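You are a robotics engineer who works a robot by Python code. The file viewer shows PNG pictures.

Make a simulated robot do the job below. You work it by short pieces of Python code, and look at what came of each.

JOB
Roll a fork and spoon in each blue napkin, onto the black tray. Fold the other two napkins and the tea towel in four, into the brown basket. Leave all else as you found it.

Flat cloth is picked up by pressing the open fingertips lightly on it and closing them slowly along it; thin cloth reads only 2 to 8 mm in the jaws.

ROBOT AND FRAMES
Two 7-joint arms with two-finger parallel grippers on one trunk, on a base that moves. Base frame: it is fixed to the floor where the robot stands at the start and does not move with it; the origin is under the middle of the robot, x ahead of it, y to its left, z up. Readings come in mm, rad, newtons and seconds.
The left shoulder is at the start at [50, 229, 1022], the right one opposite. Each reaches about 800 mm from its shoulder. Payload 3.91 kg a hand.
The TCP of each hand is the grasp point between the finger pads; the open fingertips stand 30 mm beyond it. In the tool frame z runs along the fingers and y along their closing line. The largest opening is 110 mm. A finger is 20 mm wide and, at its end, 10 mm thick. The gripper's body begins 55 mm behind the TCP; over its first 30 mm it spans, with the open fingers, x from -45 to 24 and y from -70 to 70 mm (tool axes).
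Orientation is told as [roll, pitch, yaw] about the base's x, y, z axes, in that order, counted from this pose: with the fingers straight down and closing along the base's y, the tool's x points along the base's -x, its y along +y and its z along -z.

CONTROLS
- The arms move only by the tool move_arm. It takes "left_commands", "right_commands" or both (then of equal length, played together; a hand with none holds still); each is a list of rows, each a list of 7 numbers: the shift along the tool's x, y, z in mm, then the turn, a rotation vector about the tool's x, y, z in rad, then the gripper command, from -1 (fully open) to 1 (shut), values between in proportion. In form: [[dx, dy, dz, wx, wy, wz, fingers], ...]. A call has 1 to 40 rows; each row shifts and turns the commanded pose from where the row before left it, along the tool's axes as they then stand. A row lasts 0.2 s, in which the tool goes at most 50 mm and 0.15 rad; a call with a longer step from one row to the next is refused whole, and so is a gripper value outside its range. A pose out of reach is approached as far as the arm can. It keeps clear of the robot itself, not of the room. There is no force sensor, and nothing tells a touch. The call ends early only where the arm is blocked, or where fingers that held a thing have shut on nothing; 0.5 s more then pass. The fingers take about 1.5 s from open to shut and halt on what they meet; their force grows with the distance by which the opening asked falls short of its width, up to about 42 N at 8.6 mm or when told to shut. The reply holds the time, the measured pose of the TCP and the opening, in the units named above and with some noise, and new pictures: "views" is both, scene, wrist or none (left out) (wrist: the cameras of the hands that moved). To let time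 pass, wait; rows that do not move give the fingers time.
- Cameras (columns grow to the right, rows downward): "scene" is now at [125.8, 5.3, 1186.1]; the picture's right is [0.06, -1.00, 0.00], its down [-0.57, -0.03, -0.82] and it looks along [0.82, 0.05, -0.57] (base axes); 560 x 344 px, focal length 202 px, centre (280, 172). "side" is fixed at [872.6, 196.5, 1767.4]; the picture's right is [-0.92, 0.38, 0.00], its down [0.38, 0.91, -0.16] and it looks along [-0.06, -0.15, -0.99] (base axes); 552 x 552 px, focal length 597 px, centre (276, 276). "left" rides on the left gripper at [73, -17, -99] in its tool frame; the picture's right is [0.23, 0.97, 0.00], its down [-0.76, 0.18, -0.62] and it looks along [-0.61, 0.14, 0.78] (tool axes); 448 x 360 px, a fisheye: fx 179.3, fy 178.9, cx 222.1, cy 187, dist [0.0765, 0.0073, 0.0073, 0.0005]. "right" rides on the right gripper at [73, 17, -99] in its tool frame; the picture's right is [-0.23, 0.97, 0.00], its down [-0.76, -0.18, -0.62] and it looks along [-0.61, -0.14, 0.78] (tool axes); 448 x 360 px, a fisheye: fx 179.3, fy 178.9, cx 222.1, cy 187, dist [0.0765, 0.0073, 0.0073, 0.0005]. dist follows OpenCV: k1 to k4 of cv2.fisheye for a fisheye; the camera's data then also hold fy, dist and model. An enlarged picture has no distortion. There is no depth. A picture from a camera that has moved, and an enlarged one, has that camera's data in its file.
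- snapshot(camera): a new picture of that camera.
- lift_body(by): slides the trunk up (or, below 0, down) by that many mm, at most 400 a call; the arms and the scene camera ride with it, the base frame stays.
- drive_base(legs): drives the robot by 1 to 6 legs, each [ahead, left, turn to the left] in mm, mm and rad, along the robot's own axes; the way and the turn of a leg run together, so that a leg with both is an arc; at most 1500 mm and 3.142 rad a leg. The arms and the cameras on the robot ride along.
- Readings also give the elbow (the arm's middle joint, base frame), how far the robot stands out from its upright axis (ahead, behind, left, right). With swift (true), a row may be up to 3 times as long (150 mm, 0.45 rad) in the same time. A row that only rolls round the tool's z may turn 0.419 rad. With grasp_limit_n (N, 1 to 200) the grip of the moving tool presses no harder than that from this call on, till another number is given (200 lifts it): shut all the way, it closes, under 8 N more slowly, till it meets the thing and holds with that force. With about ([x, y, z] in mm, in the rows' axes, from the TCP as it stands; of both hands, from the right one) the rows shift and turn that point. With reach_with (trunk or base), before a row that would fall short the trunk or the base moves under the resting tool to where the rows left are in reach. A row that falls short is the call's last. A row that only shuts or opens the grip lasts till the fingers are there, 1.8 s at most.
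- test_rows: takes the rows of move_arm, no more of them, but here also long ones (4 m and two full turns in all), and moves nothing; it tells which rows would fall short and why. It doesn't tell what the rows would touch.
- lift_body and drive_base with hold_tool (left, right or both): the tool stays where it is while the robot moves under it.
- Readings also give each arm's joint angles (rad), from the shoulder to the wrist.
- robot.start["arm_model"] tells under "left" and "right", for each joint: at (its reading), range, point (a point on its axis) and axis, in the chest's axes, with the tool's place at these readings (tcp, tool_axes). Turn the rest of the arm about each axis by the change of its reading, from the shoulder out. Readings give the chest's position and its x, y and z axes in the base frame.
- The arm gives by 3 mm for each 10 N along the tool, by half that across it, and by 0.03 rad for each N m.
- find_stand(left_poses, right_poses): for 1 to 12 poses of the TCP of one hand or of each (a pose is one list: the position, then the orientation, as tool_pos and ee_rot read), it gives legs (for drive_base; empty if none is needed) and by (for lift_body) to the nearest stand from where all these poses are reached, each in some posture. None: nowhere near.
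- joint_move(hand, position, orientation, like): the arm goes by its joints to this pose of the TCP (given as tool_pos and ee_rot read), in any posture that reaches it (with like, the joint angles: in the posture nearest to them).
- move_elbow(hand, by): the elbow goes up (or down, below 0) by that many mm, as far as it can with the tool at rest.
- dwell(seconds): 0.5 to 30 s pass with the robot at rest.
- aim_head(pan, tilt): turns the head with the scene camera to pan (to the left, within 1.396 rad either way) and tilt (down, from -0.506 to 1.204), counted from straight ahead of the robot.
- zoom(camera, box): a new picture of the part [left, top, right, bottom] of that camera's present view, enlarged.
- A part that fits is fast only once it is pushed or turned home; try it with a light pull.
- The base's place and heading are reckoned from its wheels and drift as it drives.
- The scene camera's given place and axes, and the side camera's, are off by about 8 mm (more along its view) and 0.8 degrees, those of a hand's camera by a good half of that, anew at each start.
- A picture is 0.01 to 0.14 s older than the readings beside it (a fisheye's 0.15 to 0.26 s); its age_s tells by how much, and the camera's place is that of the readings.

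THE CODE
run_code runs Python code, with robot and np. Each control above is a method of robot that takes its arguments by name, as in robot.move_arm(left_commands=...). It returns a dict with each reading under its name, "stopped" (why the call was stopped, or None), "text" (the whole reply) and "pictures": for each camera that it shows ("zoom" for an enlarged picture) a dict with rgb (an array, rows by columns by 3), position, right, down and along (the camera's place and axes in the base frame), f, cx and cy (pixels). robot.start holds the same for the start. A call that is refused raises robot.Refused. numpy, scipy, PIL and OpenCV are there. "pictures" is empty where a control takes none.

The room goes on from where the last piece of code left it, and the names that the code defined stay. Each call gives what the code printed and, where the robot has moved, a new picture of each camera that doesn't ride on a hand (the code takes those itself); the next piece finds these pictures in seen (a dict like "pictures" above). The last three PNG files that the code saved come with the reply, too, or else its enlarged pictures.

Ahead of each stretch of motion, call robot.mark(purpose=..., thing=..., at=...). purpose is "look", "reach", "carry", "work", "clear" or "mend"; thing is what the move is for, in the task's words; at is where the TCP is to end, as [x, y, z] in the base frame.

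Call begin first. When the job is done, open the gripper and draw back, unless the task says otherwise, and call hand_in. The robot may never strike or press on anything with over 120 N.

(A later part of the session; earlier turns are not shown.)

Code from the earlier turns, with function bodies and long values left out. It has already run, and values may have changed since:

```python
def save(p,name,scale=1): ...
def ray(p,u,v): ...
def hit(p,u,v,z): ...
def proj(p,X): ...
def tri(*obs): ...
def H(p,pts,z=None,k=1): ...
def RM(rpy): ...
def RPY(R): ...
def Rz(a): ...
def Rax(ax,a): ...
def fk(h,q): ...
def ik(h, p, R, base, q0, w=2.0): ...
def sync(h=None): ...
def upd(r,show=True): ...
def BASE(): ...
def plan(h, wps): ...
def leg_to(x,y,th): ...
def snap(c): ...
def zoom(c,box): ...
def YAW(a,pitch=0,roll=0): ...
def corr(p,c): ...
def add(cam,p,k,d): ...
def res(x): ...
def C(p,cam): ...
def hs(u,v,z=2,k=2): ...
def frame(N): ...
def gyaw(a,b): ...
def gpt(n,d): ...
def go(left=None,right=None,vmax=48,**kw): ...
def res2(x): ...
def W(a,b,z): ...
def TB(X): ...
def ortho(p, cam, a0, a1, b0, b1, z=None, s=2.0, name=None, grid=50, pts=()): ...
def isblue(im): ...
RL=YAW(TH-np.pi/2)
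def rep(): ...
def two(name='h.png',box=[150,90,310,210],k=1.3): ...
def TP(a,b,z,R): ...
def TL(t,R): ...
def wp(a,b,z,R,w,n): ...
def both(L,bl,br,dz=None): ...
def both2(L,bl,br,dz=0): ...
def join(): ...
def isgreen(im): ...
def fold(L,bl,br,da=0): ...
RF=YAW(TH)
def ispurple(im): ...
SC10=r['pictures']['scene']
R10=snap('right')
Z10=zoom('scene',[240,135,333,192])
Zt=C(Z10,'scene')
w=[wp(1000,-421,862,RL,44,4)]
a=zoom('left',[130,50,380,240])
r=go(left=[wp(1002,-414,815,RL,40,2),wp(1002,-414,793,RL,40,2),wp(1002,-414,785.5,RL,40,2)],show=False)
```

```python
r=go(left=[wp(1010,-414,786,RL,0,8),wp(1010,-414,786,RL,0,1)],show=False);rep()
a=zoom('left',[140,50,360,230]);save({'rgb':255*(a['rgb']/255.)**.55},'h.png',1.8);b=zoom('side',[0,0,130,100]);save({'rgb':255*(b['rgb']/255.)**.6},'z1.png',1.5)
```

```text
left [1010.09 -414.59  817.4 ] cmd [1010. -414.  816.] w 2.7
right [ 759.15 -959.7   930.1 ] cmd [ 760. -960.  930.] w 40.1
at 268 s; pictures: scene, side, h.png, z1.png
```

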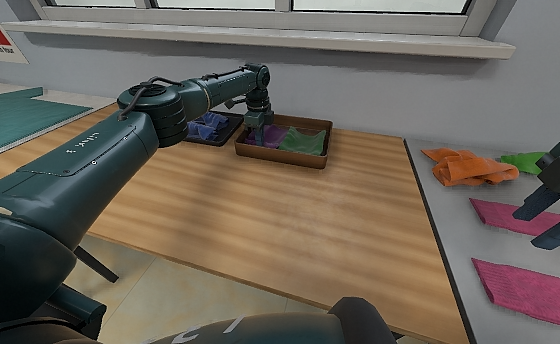

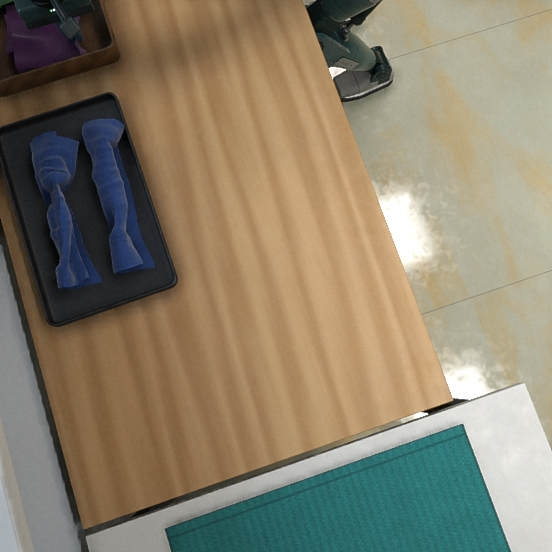

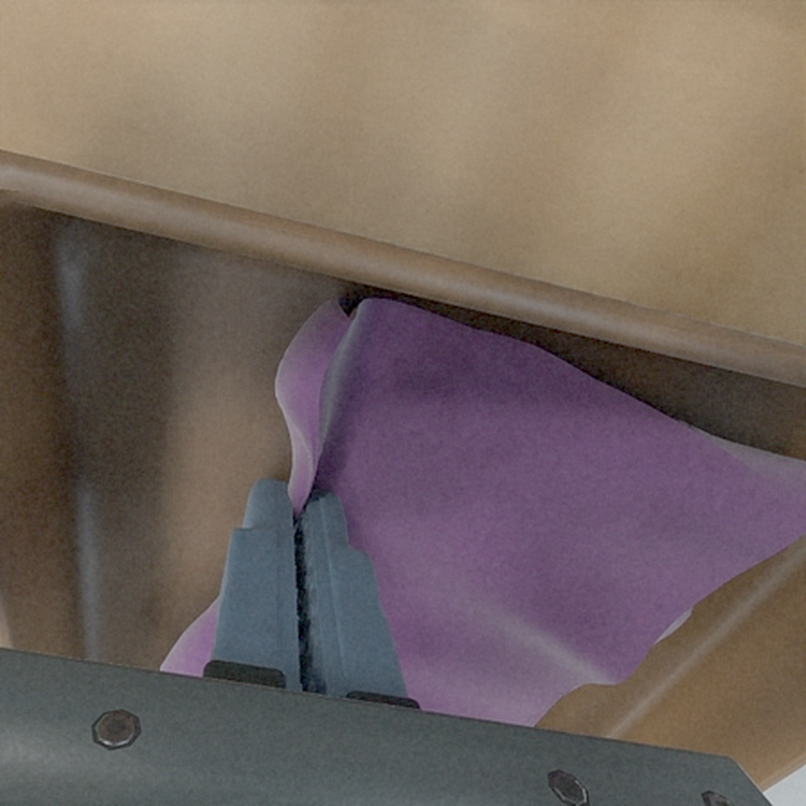

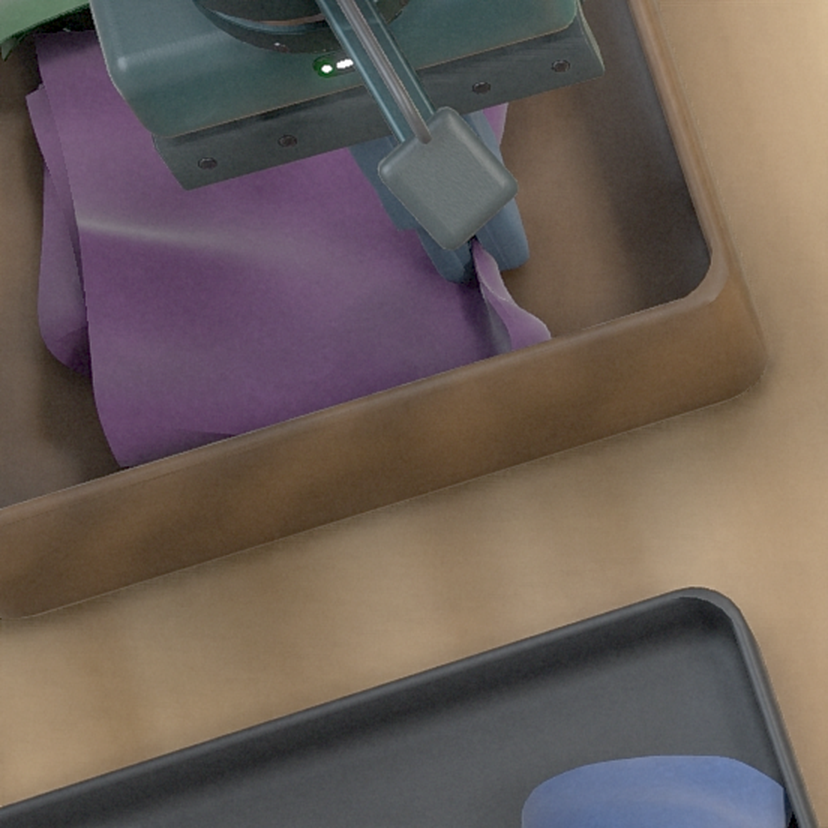

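```python
r=go(left=[wp(1008,-414,815,RL,0,2),wp(995,-414,885,RL,0,3),wp(940,-414,935,RL,0,3),wp(880,-414,930,RL,0,3)],show=False);rep()
a=zoom('left',[120,60,360,250]);save({'rgb':255*(a['rgb']/255.)**.55},'h.png',1.6);b=zoom('side',[0,0,200,130]);save({'rgb':255*(b['rgb']/255.)**.6},'z1.png',1.5)
b=zoom('scene',[190,90,340,200]);save({'rgb':255*(b['rgb']/255.)**.6},'z2.png',1.8)
```

```text
left [ 879.38 -414.28  959.7 ] cmd [ 880. -414.  960.] w 2.7
right [ 759.54 -959.57  930.1 ] cmd [ 760. -960.  930.] w 40.1
at 273 s; pictures: scene, side, h.png, z1.png, z2.png
```

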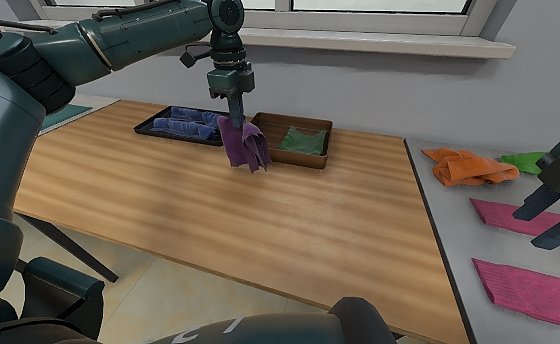

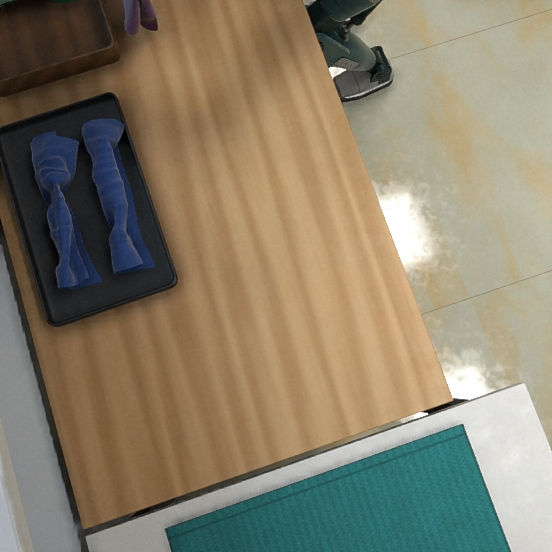

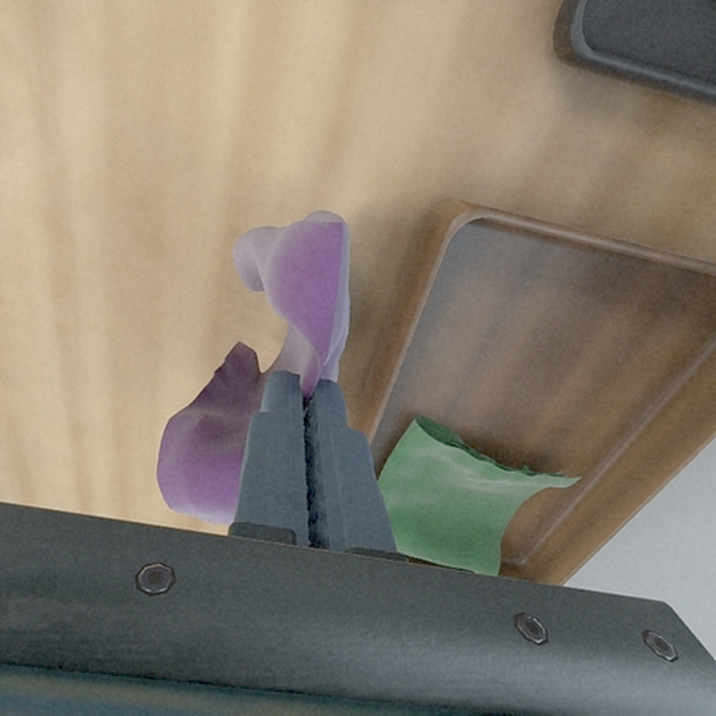

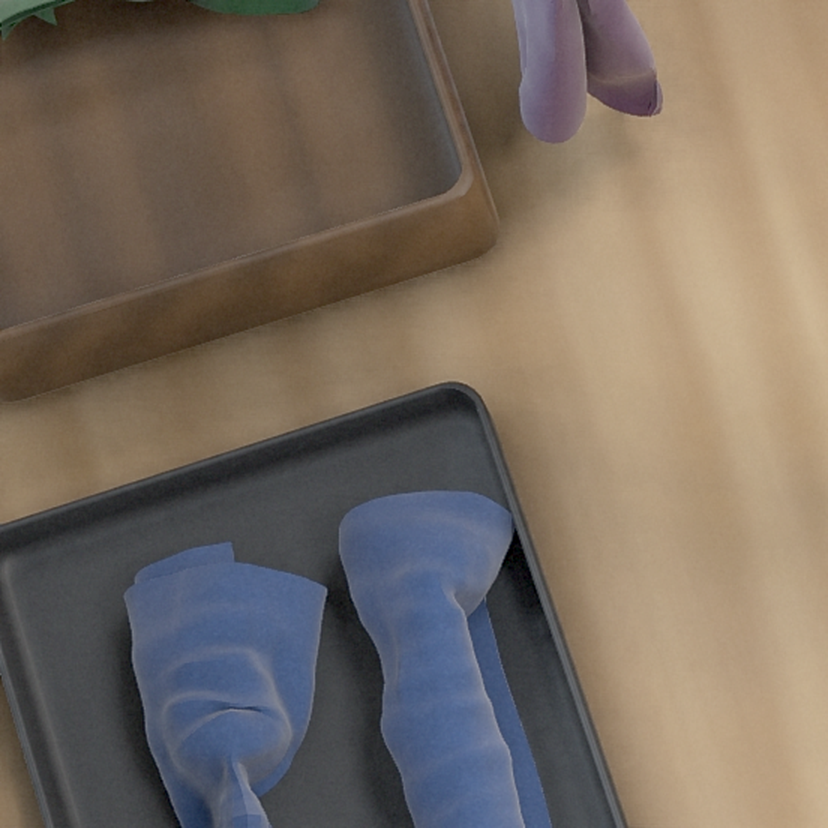

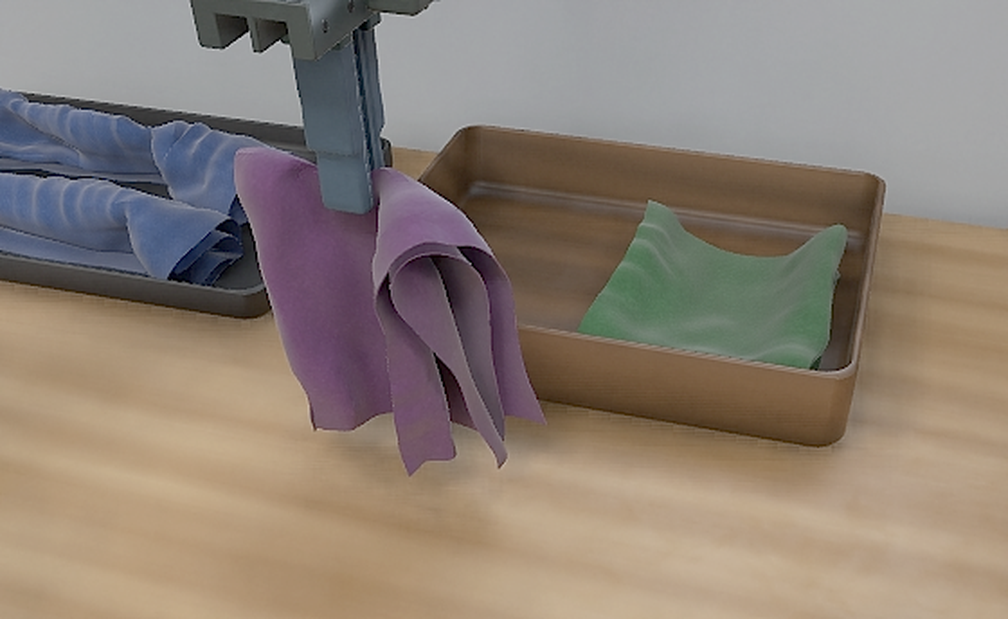

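```python
w=[wp(940,-413,908,RL,0,3),wp(990,-412,872,TL(.08,RL),0,3),wp(1045,-412,850,TL(.28,RL),0,3),wp(1085,-412,832,TL(.42,RL),0,3),wp(1108,-412,804,TL(.5,RL),0,3)]
go(left=w,test=True);r=go(left=w,show=False);rep()
a=zoom('left',[80,40,330,240]);save({'rgb':255*(a['rgb']/255.)**.55},'h.png',1.6);b=zoom('side',[0,0,130,100]);save({'rgb':255*(b['rgb']/255.)**.6},'z1.png',1.4)
b=zoom('scene',[225,95,345,175]);save({'rgb':255*(b['rgb']/255.)**.6},'z2.png',1.6)
```

```text
left_commands 15 max step 22.2 0.067
every row is in reach
left [1093.76 -412.85  830.2 ] cmd [1093.62 -412.    830.33] w 2.7
right [ 759.54 -959.57  930.1 ] cmd [ 760. -960.  930.] w 40.1
at 277 s; pictures: scene, side, h.png, z1.png, z2.png
```

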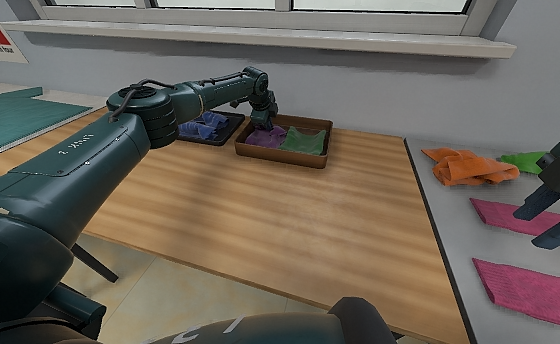

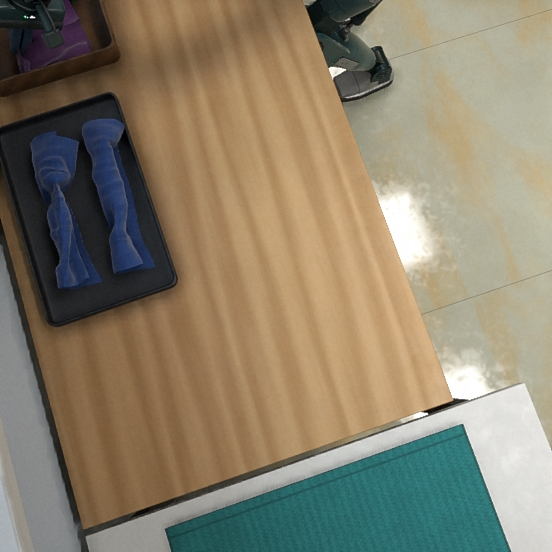

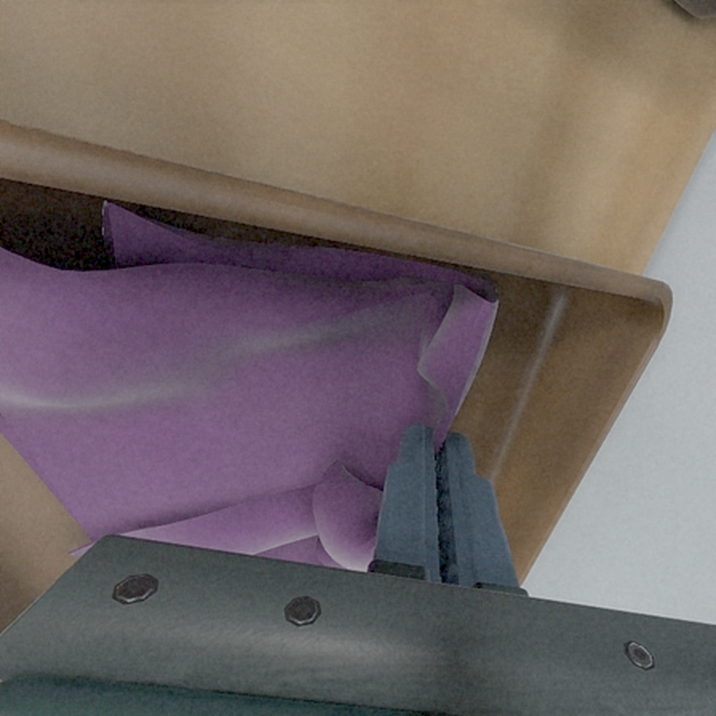

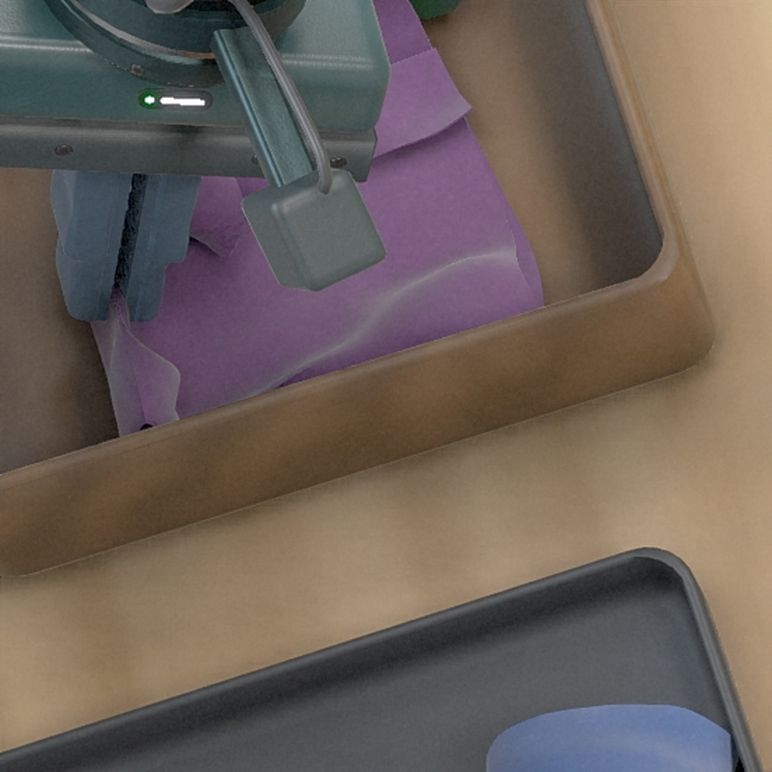

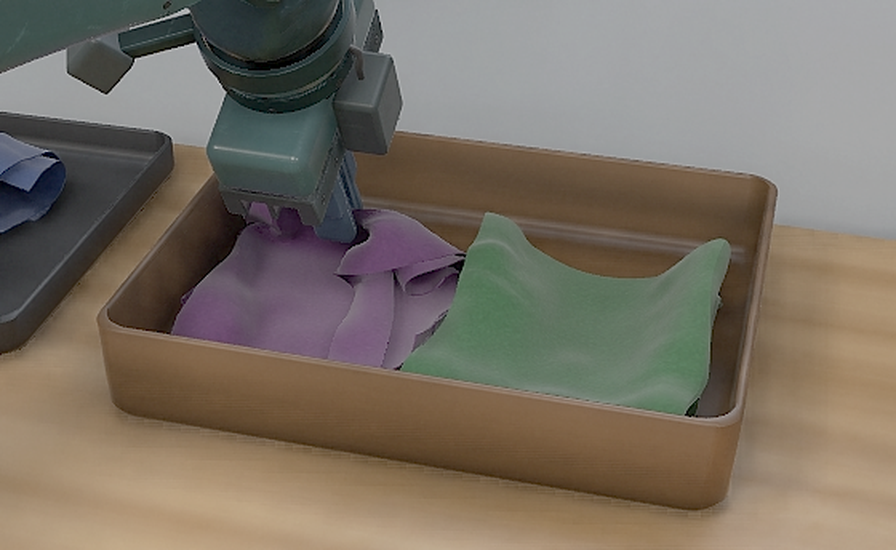

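```python
w=[wp(1117,-412,808,TL(.54,RL),24,3),wp(1128,-412,822,TL(.6,RL),26,2),wp(1112,-412,868,TL(.58,RL),26,2),wp(1010,-385,895,TL(.2,RL),30,4)]
go(left=w,test=True);r=go(left=w,show=False);rep()
a=zoom('left',[130,90,380,250]);save({'rgb':255*(a['rgb']/255.)**.55},'h.png',1.8);b=zoom('side',[0,0,130,100]);save({'rgb':255*(b['rgb']/255.)**.6},'z1.png',1.4)
b=zoom('scene',[232,108,336,172]);save({'rgb':255*(b['rgb']/255.)**.6},'z2.png',1.8)
```

```text
left_commands 11 max step 32.6 0.095
every row is in reach
left [1003.77 -385.62  924.3 ] cmd [1004.04 -385.    924.4 ] w 29.6
right [ 759.54 -959.57  929.9 ] cmd [ 760. -960.  930.] w 40.1
at 280 s; pictures: scene, side, h.png, z1.png, z2.png
```

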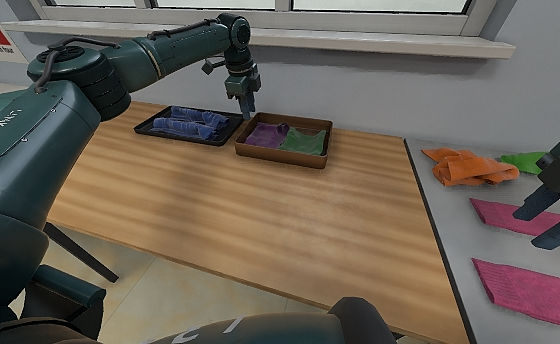

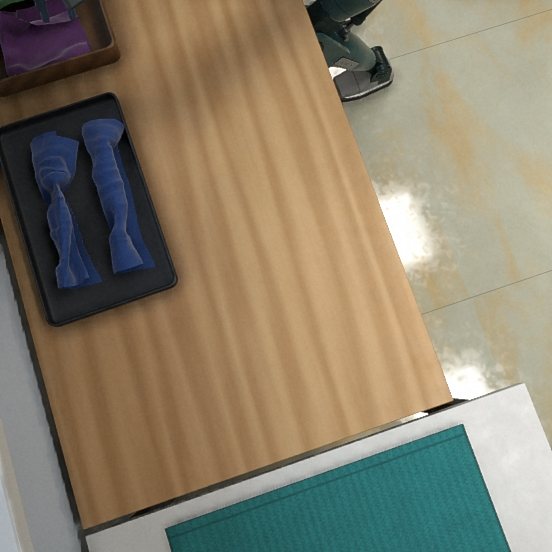

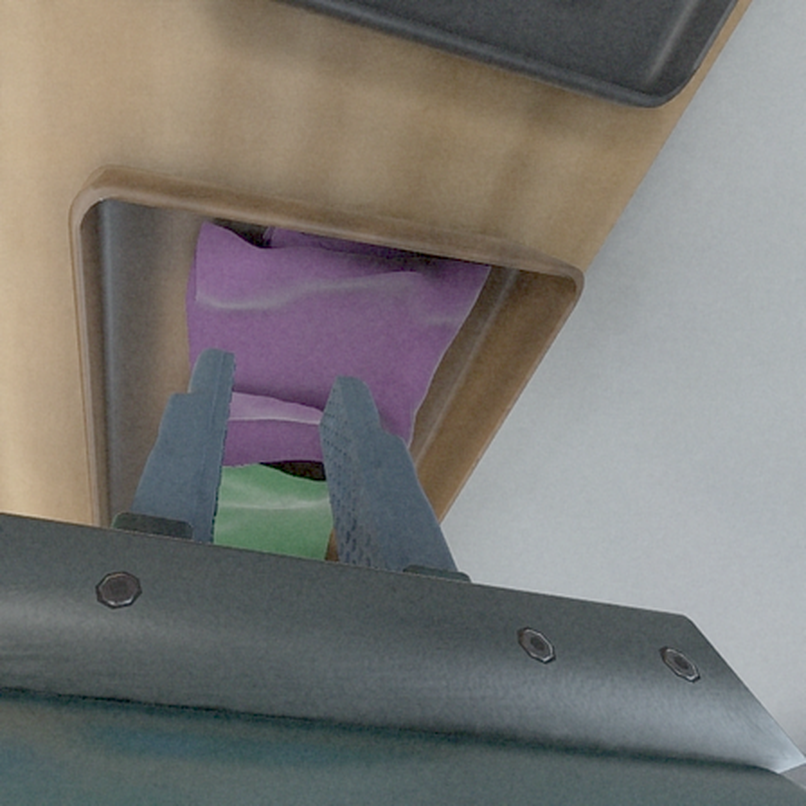

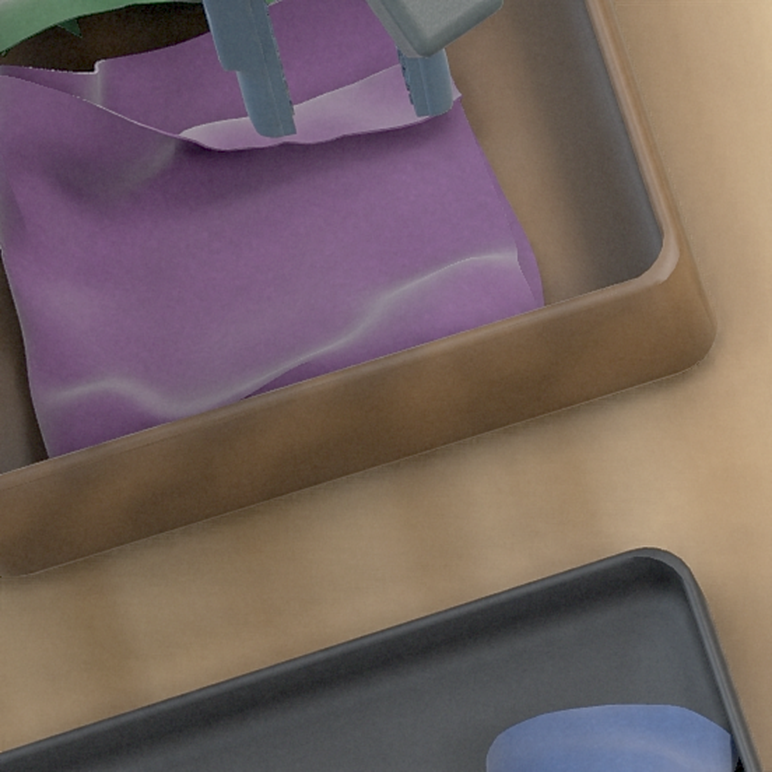

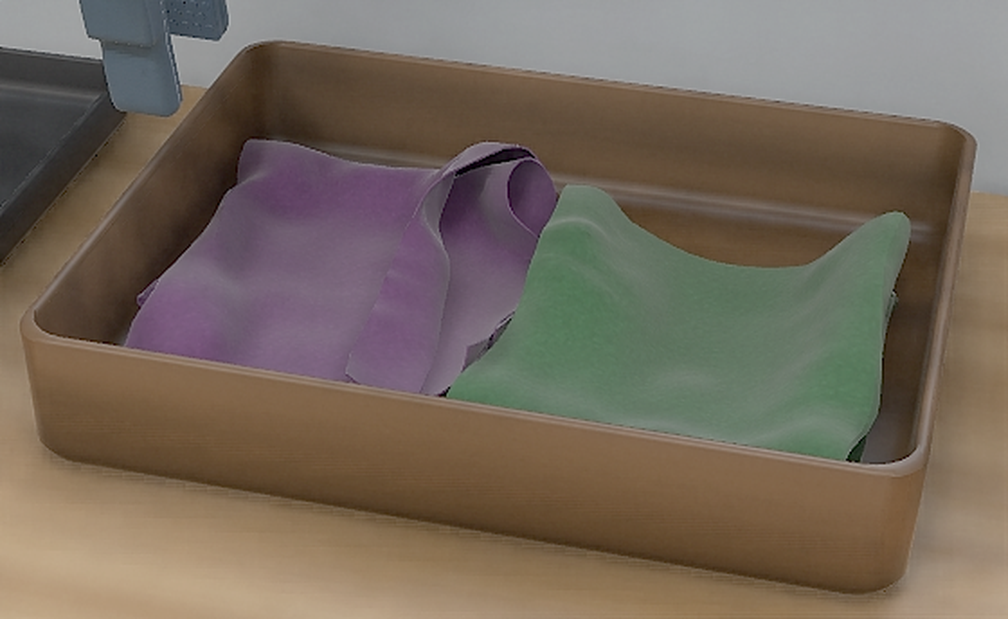

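```python
ortho(a,'left',950,1180,-560,-340,z=795,s=3,name='o1.png',grid=25);ortho(zoom('side',[0,0,130,100]),'side',950,1180,-560,-340,z=795,s=3,name='o2.png',grid=25);join()
```

```text
at 280 s; pictures: o.png
```

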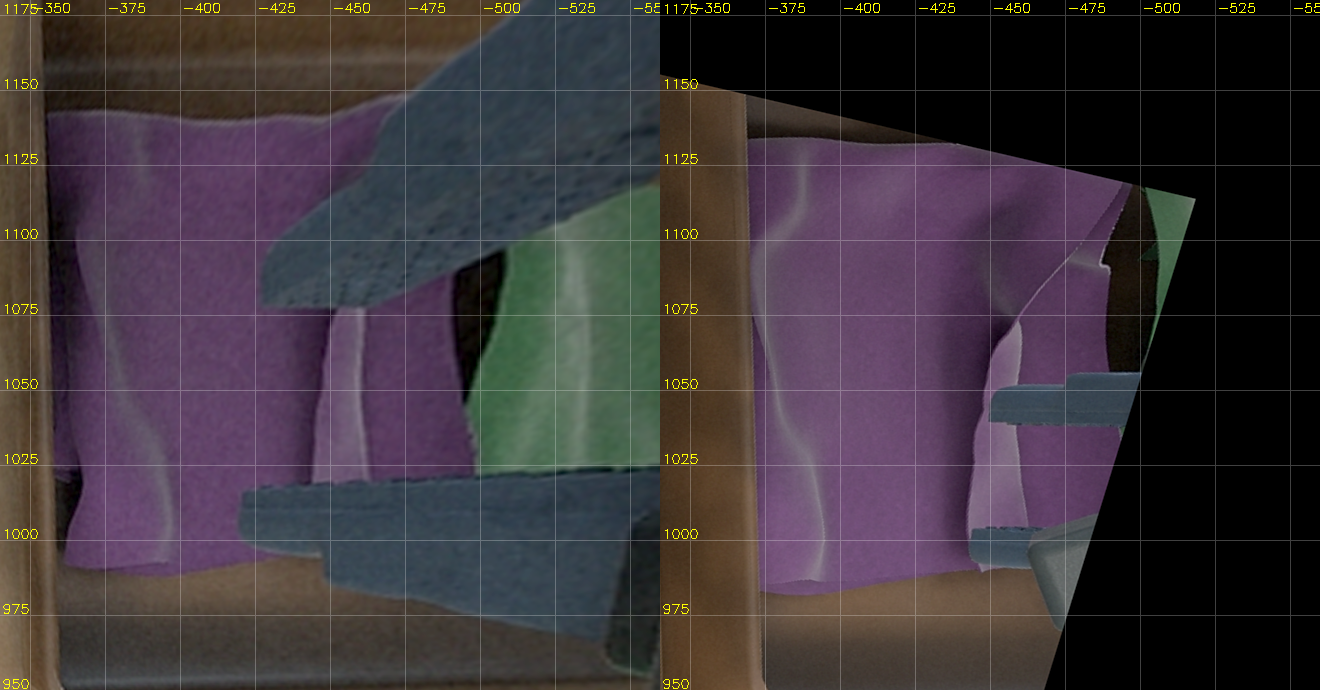

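```python
Rb=TL(.1,RL)
w=[wp(1021,-412,845,Rb,34,2),wp(1021,-414,803,Rb,34,2),wp(1021,-432,793.5,Rb,34,2),wp(1022,-465,793,Rb,34,3),wp(1023,-482,796,Rb,34,2),wp(1021,-484,830,Rb,34,2),wp(1012,-440,885,TL(.2,RL),34,3)]
go(left=w,test=True);r=go(left=w,show=False);rep()
a=zoom('left',[130,60,380,250]);save({'rgb':255*(a['rgb']/255.)**.55},'h.png',1.8)
b=zoom('scene',[232,108,336,172]);save({'rgb':255*(b['rgb']/255.)**.6},'z2.png',1.8)
```

```text
left_commands 16 max step 32.8 0.05
every row is in reach
left [1006.18 -440.02  914.8 ] cmd [1006.04 -440.    914.4 ] w 33.7
right [ 759.56 -959.77  929.8 ] cmd [ 760. -960.  930.] w 40.1
at 284 s; pictures: scene, side, h.png, z2.png
```

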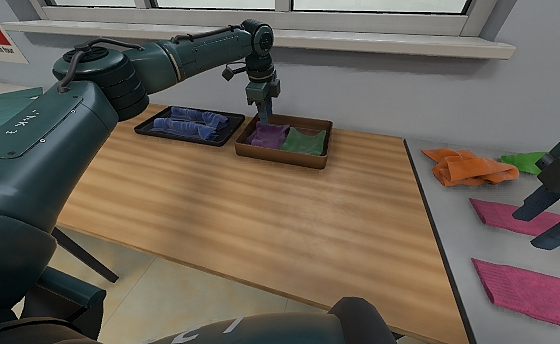

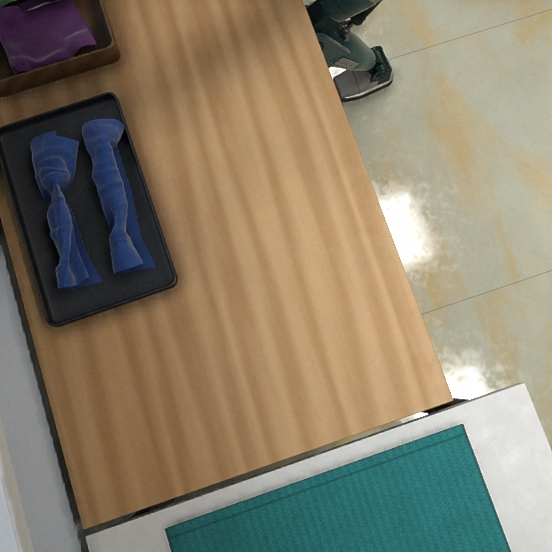

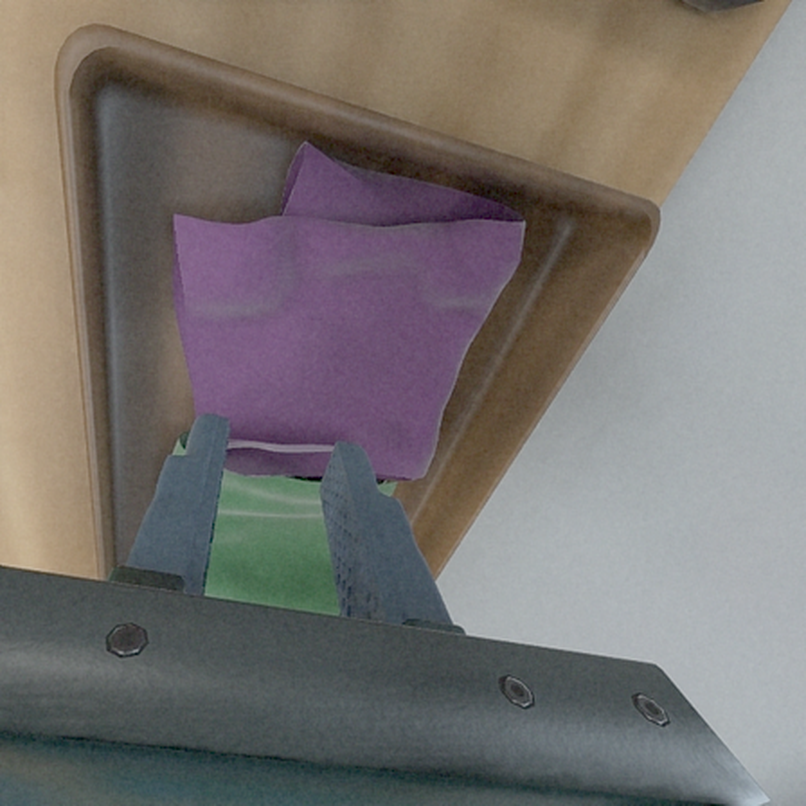

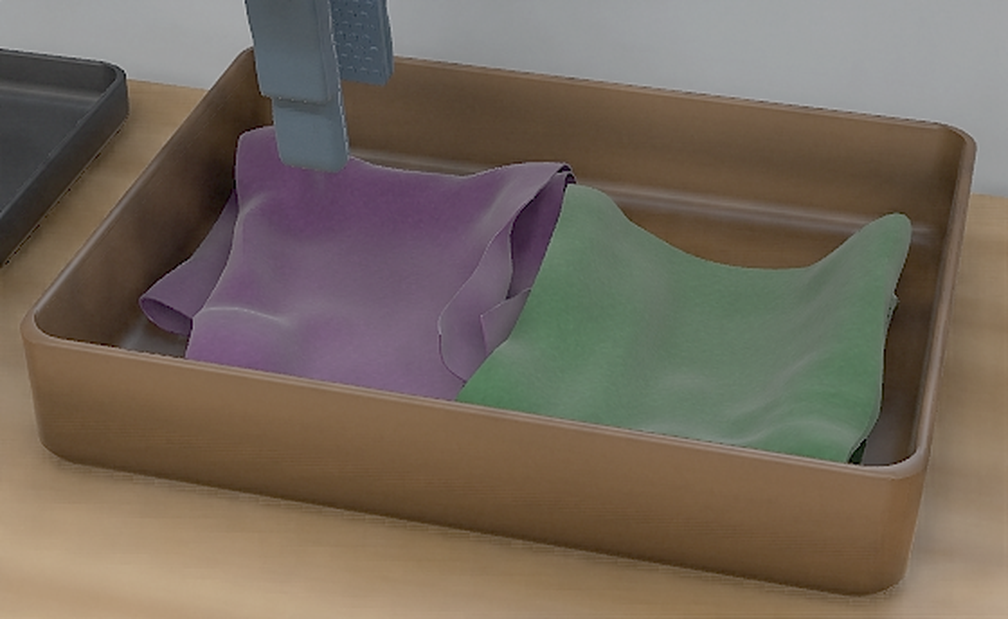

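```python
ortho(a,'left',940,1180,-560,-340,z=795,s=3,name='o1.png',grid=25);ortho(zoom('side',[0,0,130,100]),'side',940,1180,-560,-340,z=795,s=3,name='o2.png',grid=25);join()
```

```text
at 284 s; pictures: o.png
```

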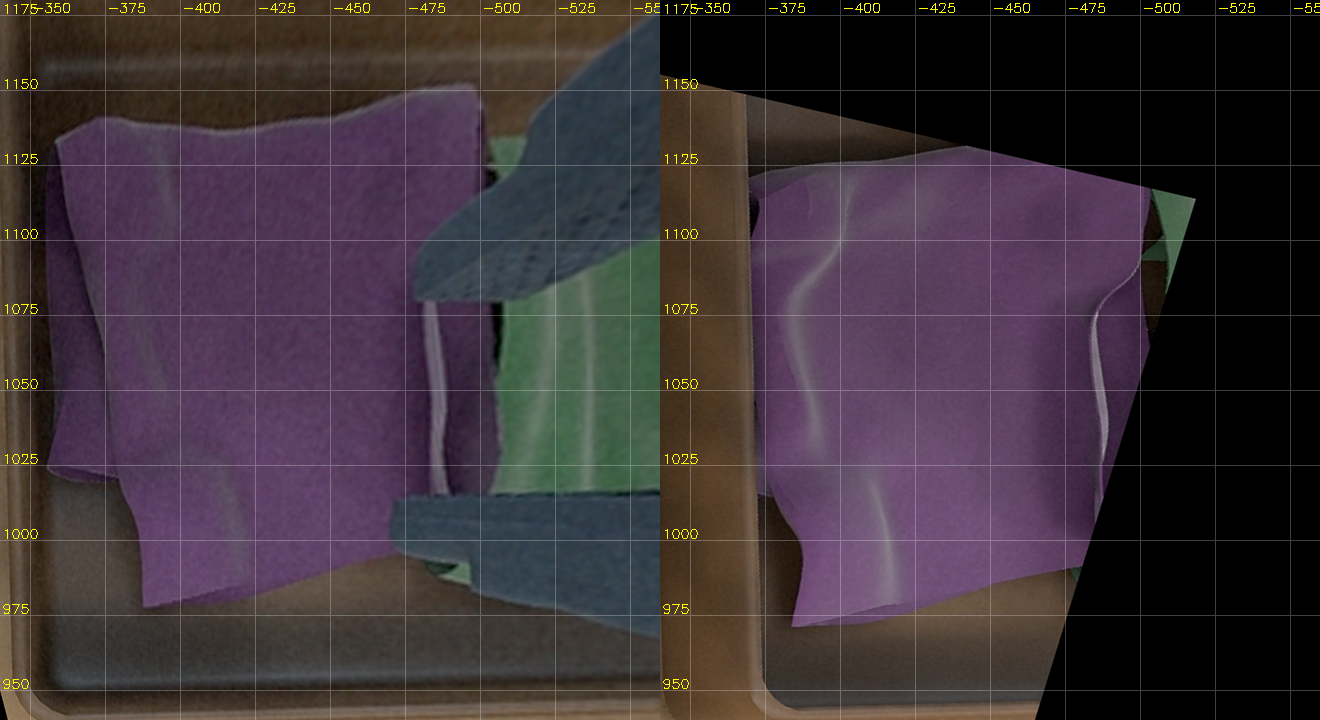

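```python
Rb=TL(.04,RL)
r=go(left=[wp(1002,-434,820,Rb,28,2),wp(1002,-434,795,Rb,28,2),wp(1002,-434,784,Rb,28,2)],show=False);rep()
r=go(left=[wp(1012,-434,784,Rb,0,7),wp(1012,-434,784,Rb,0,1)],show=False);rep()
a=zoom('left',[140,70,340,230]);save({'rgb':255*(a['rgb']/255.)**.55},'h.png',1.8)
```

```text
left [1001.27 -434.42  817.4 ] cmd [1000.8  -434.    813.98] w 27.5
right [ 759.15 -959.7   930.4 ] cmd [ 760. -960.  930.] w 40.1
left [1011.09 -435.38  817.3 ] cmd [1010.8  -434.    813.98] w 1.4
right [ 759.06 -959.81  930.1 ] cmd [ 760. -960.  930.] w 40.1
at 287 s; pictures: scene, side, h.png
```

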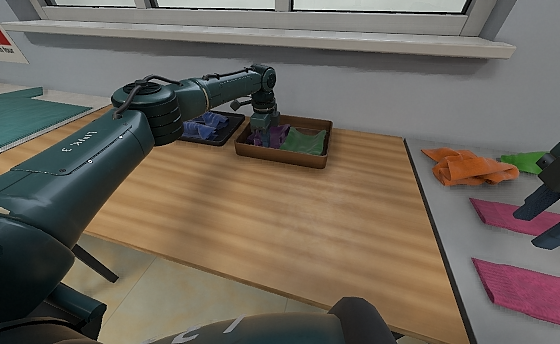

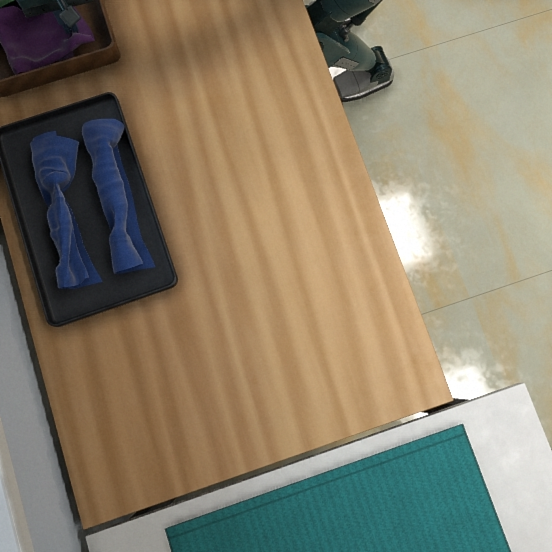

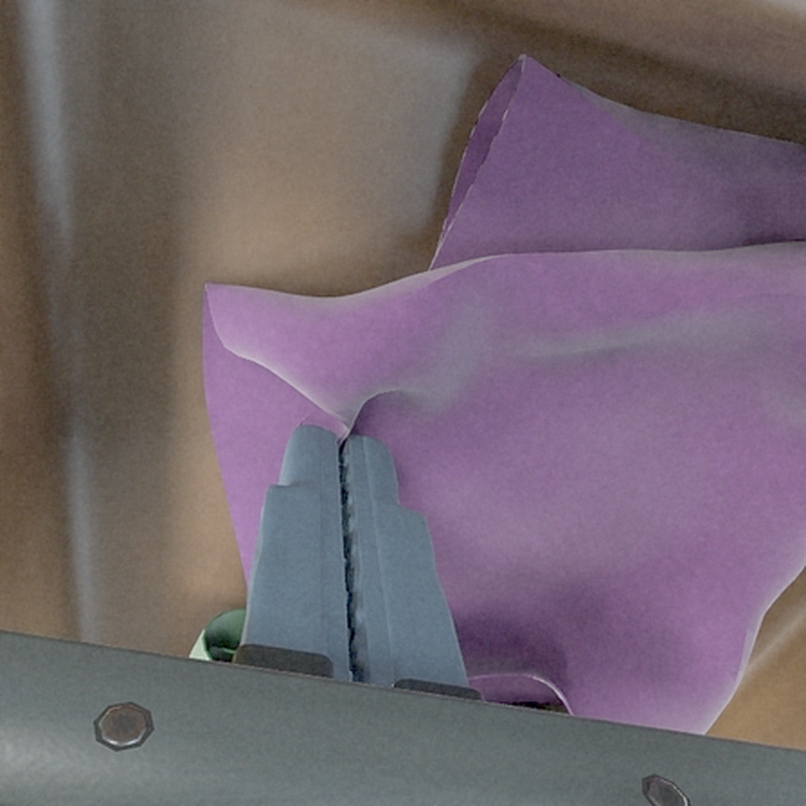

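```python
Rb=TL(.06,RL)
r=go(left=[wp(1011,-434,793,Rb,8,2),wp(1002,-432,793,Rb,26,2),wp(1002,-432,783.5,Rb,26,2)],show=False);rep()
a=zoom('left',[140,70,340,230]);save({'rgb':255*(a['rgb']/255.)**.55},'h0.png',1.5)
r=go(left=[wp(1013,-432,783.5,Rb,0,7),wp(1013,-432,783.5,Rb,0,1)],show=False);rep()
a=zoom('left',[140,70,340,230]);save({'rgb':255*(a['rgb']/255.)**.55},'h.png',1.8)
```

```text
left [1000.32 -432.7   817.6 ] cmd [1000.2  -432.    813.45] w 25.5
right [ 759.05 -959.71  930.4 ] cmd [ 760. -960.  930.] w 40.1
left [1011.57 -432.73  817.3 ] cmd [1011.2  -432.    813.45] w 0.7
right [ 759.05 -959.71  930.2 ] cmd [ 760. -960.  930.] w 40.1
at 292 s; pictures: scene, side, h0.png, h.png
```

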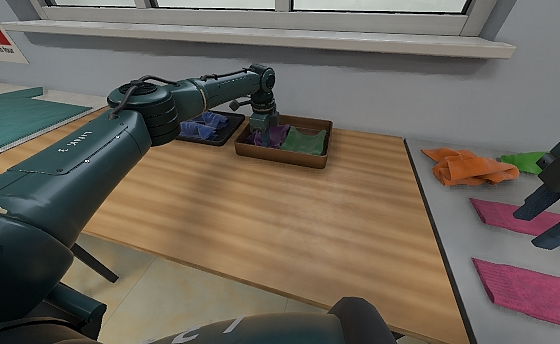

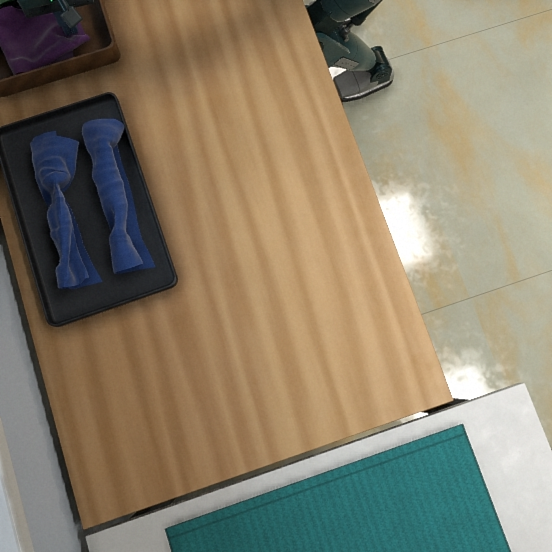

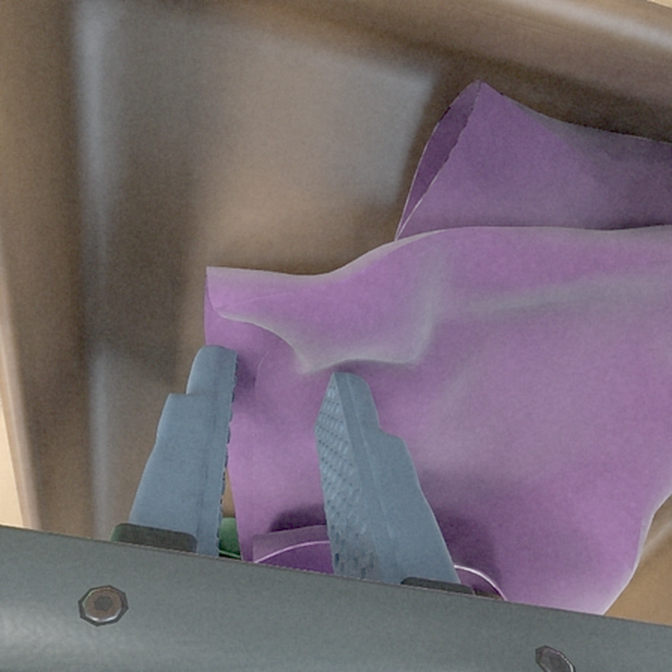

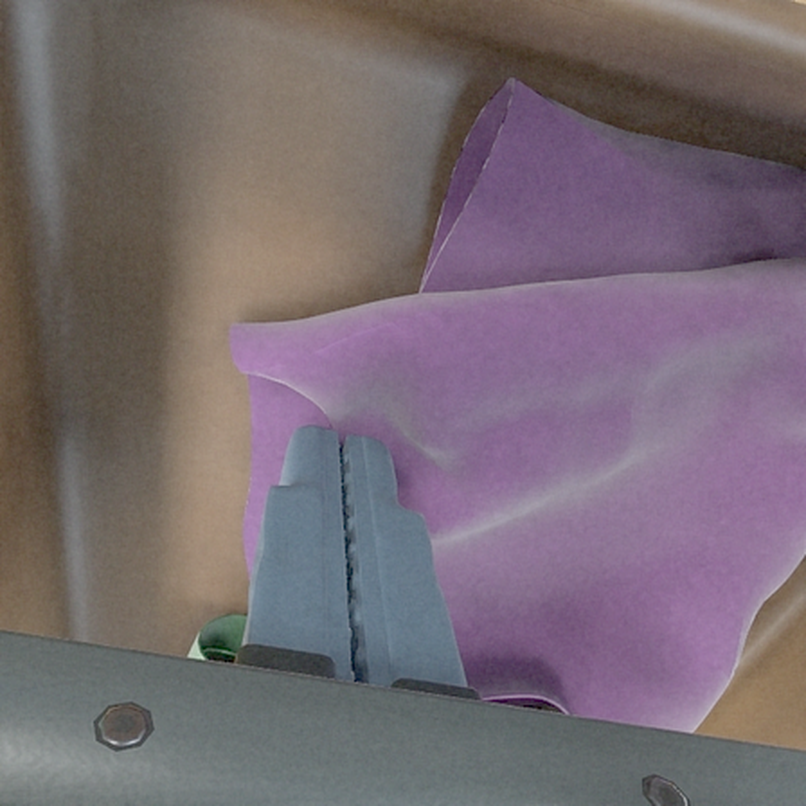

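```python
Rt=TL(.15,RF)
w=[wp(1011,-432,800,TL(.06,RL),14,2),wp(1008,-425,850,TL(.1,RL),30,2),wp(1000,-405,872,Rt,40,11)]
go(left=w,test=True);r=go(left=w,show=False);rep()
a=zoom('left',[120,60,360,240]);save({'rgb':255*(a['rgb']/255.)**.55},'h.png',1.8)
b=zoom('scene',[232,108,336,172]);save({'rgb':255*(b['rgb']/255.)**.6},'z2.png',1.8)
ortho(a,'left',940,1180,-560,-340,z=795,s=3,name='o1.png',grid=25);ortho(zoom('side',[0,0,130,100]),'side',940,1180,-560,-340,z=795,s=3,name='o2.png',grid=25);join()
```

```text
left_commands 15 max step 27.1 0.143
every row is in reach
left [ 995.89 -405.88  901.8 ] cmd [ 995.52 -405.    901.66] w 39.4
right [ 759.55 -959.67  929.9 ] cmd [ 760. -960.  930.] w 40.1
at 295 s; pictures: scene, side, h.png, z2.png, o.png
```

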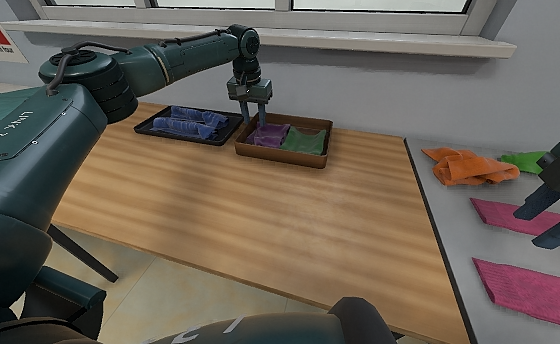

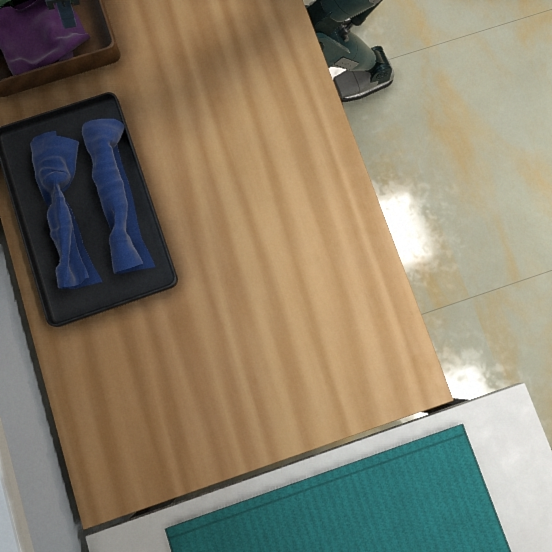

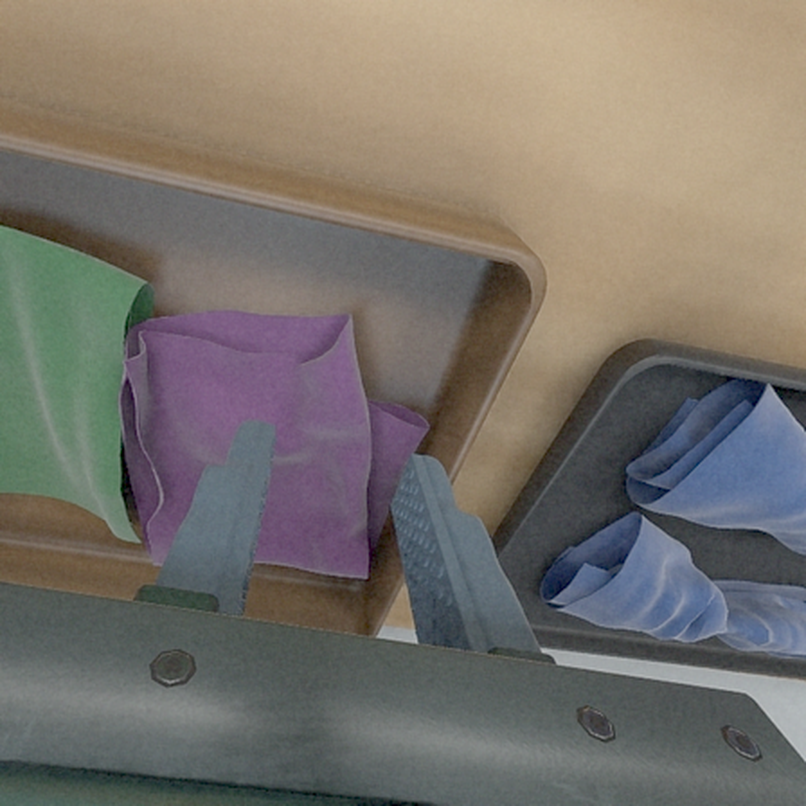

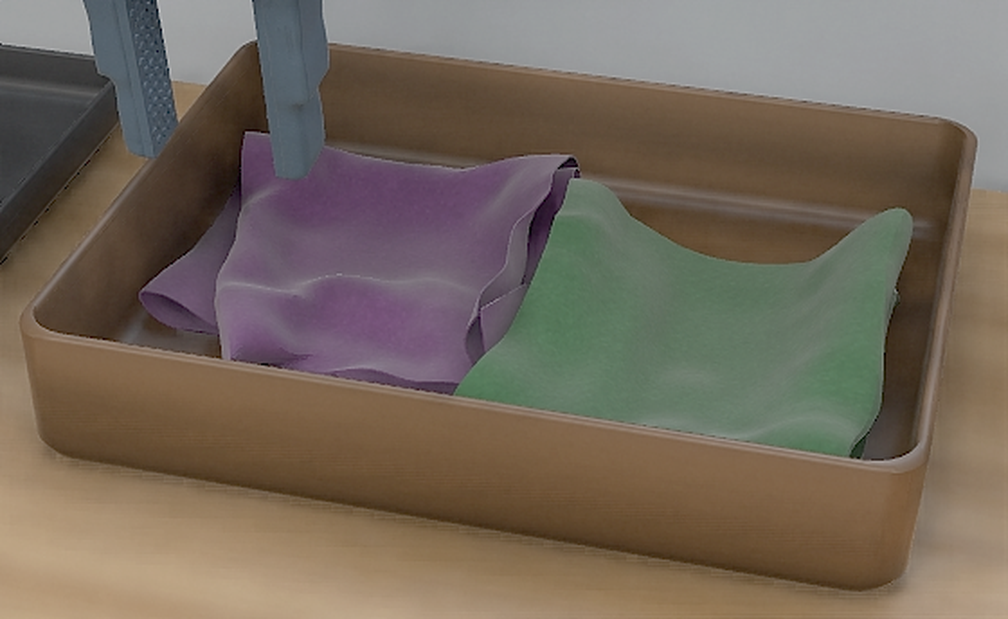

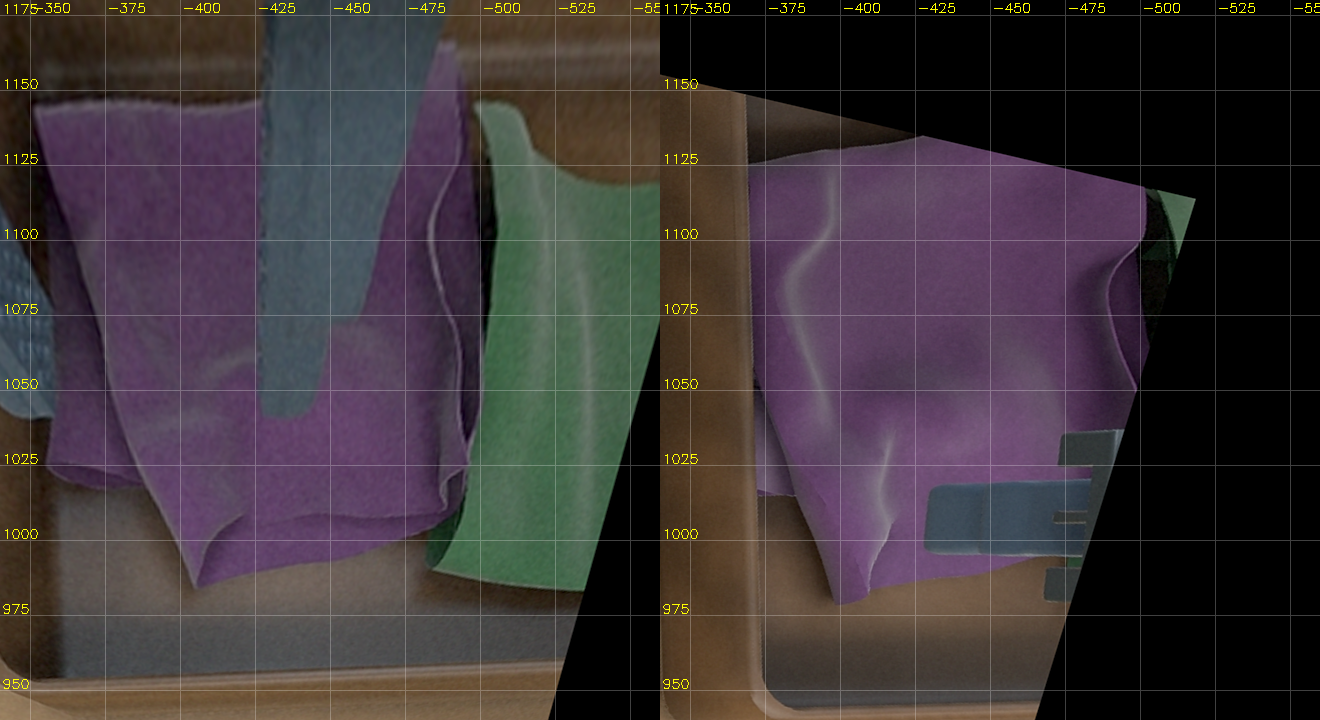

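```python
rep()
pl=snap('left'); ps=snap('scene')
save(pl,'l.png',2); save(ps,'s.png',2)
```

```text
left [ 995.89 -405.88  901.8 ] cmd [ 995.52 -405.    901.66] w 39.4
right [ 759.55 -959.67  929.9 ] cmd [ 760. -960.  930.] w 40.1
at 295 s; pictures: l.png, s.png
```

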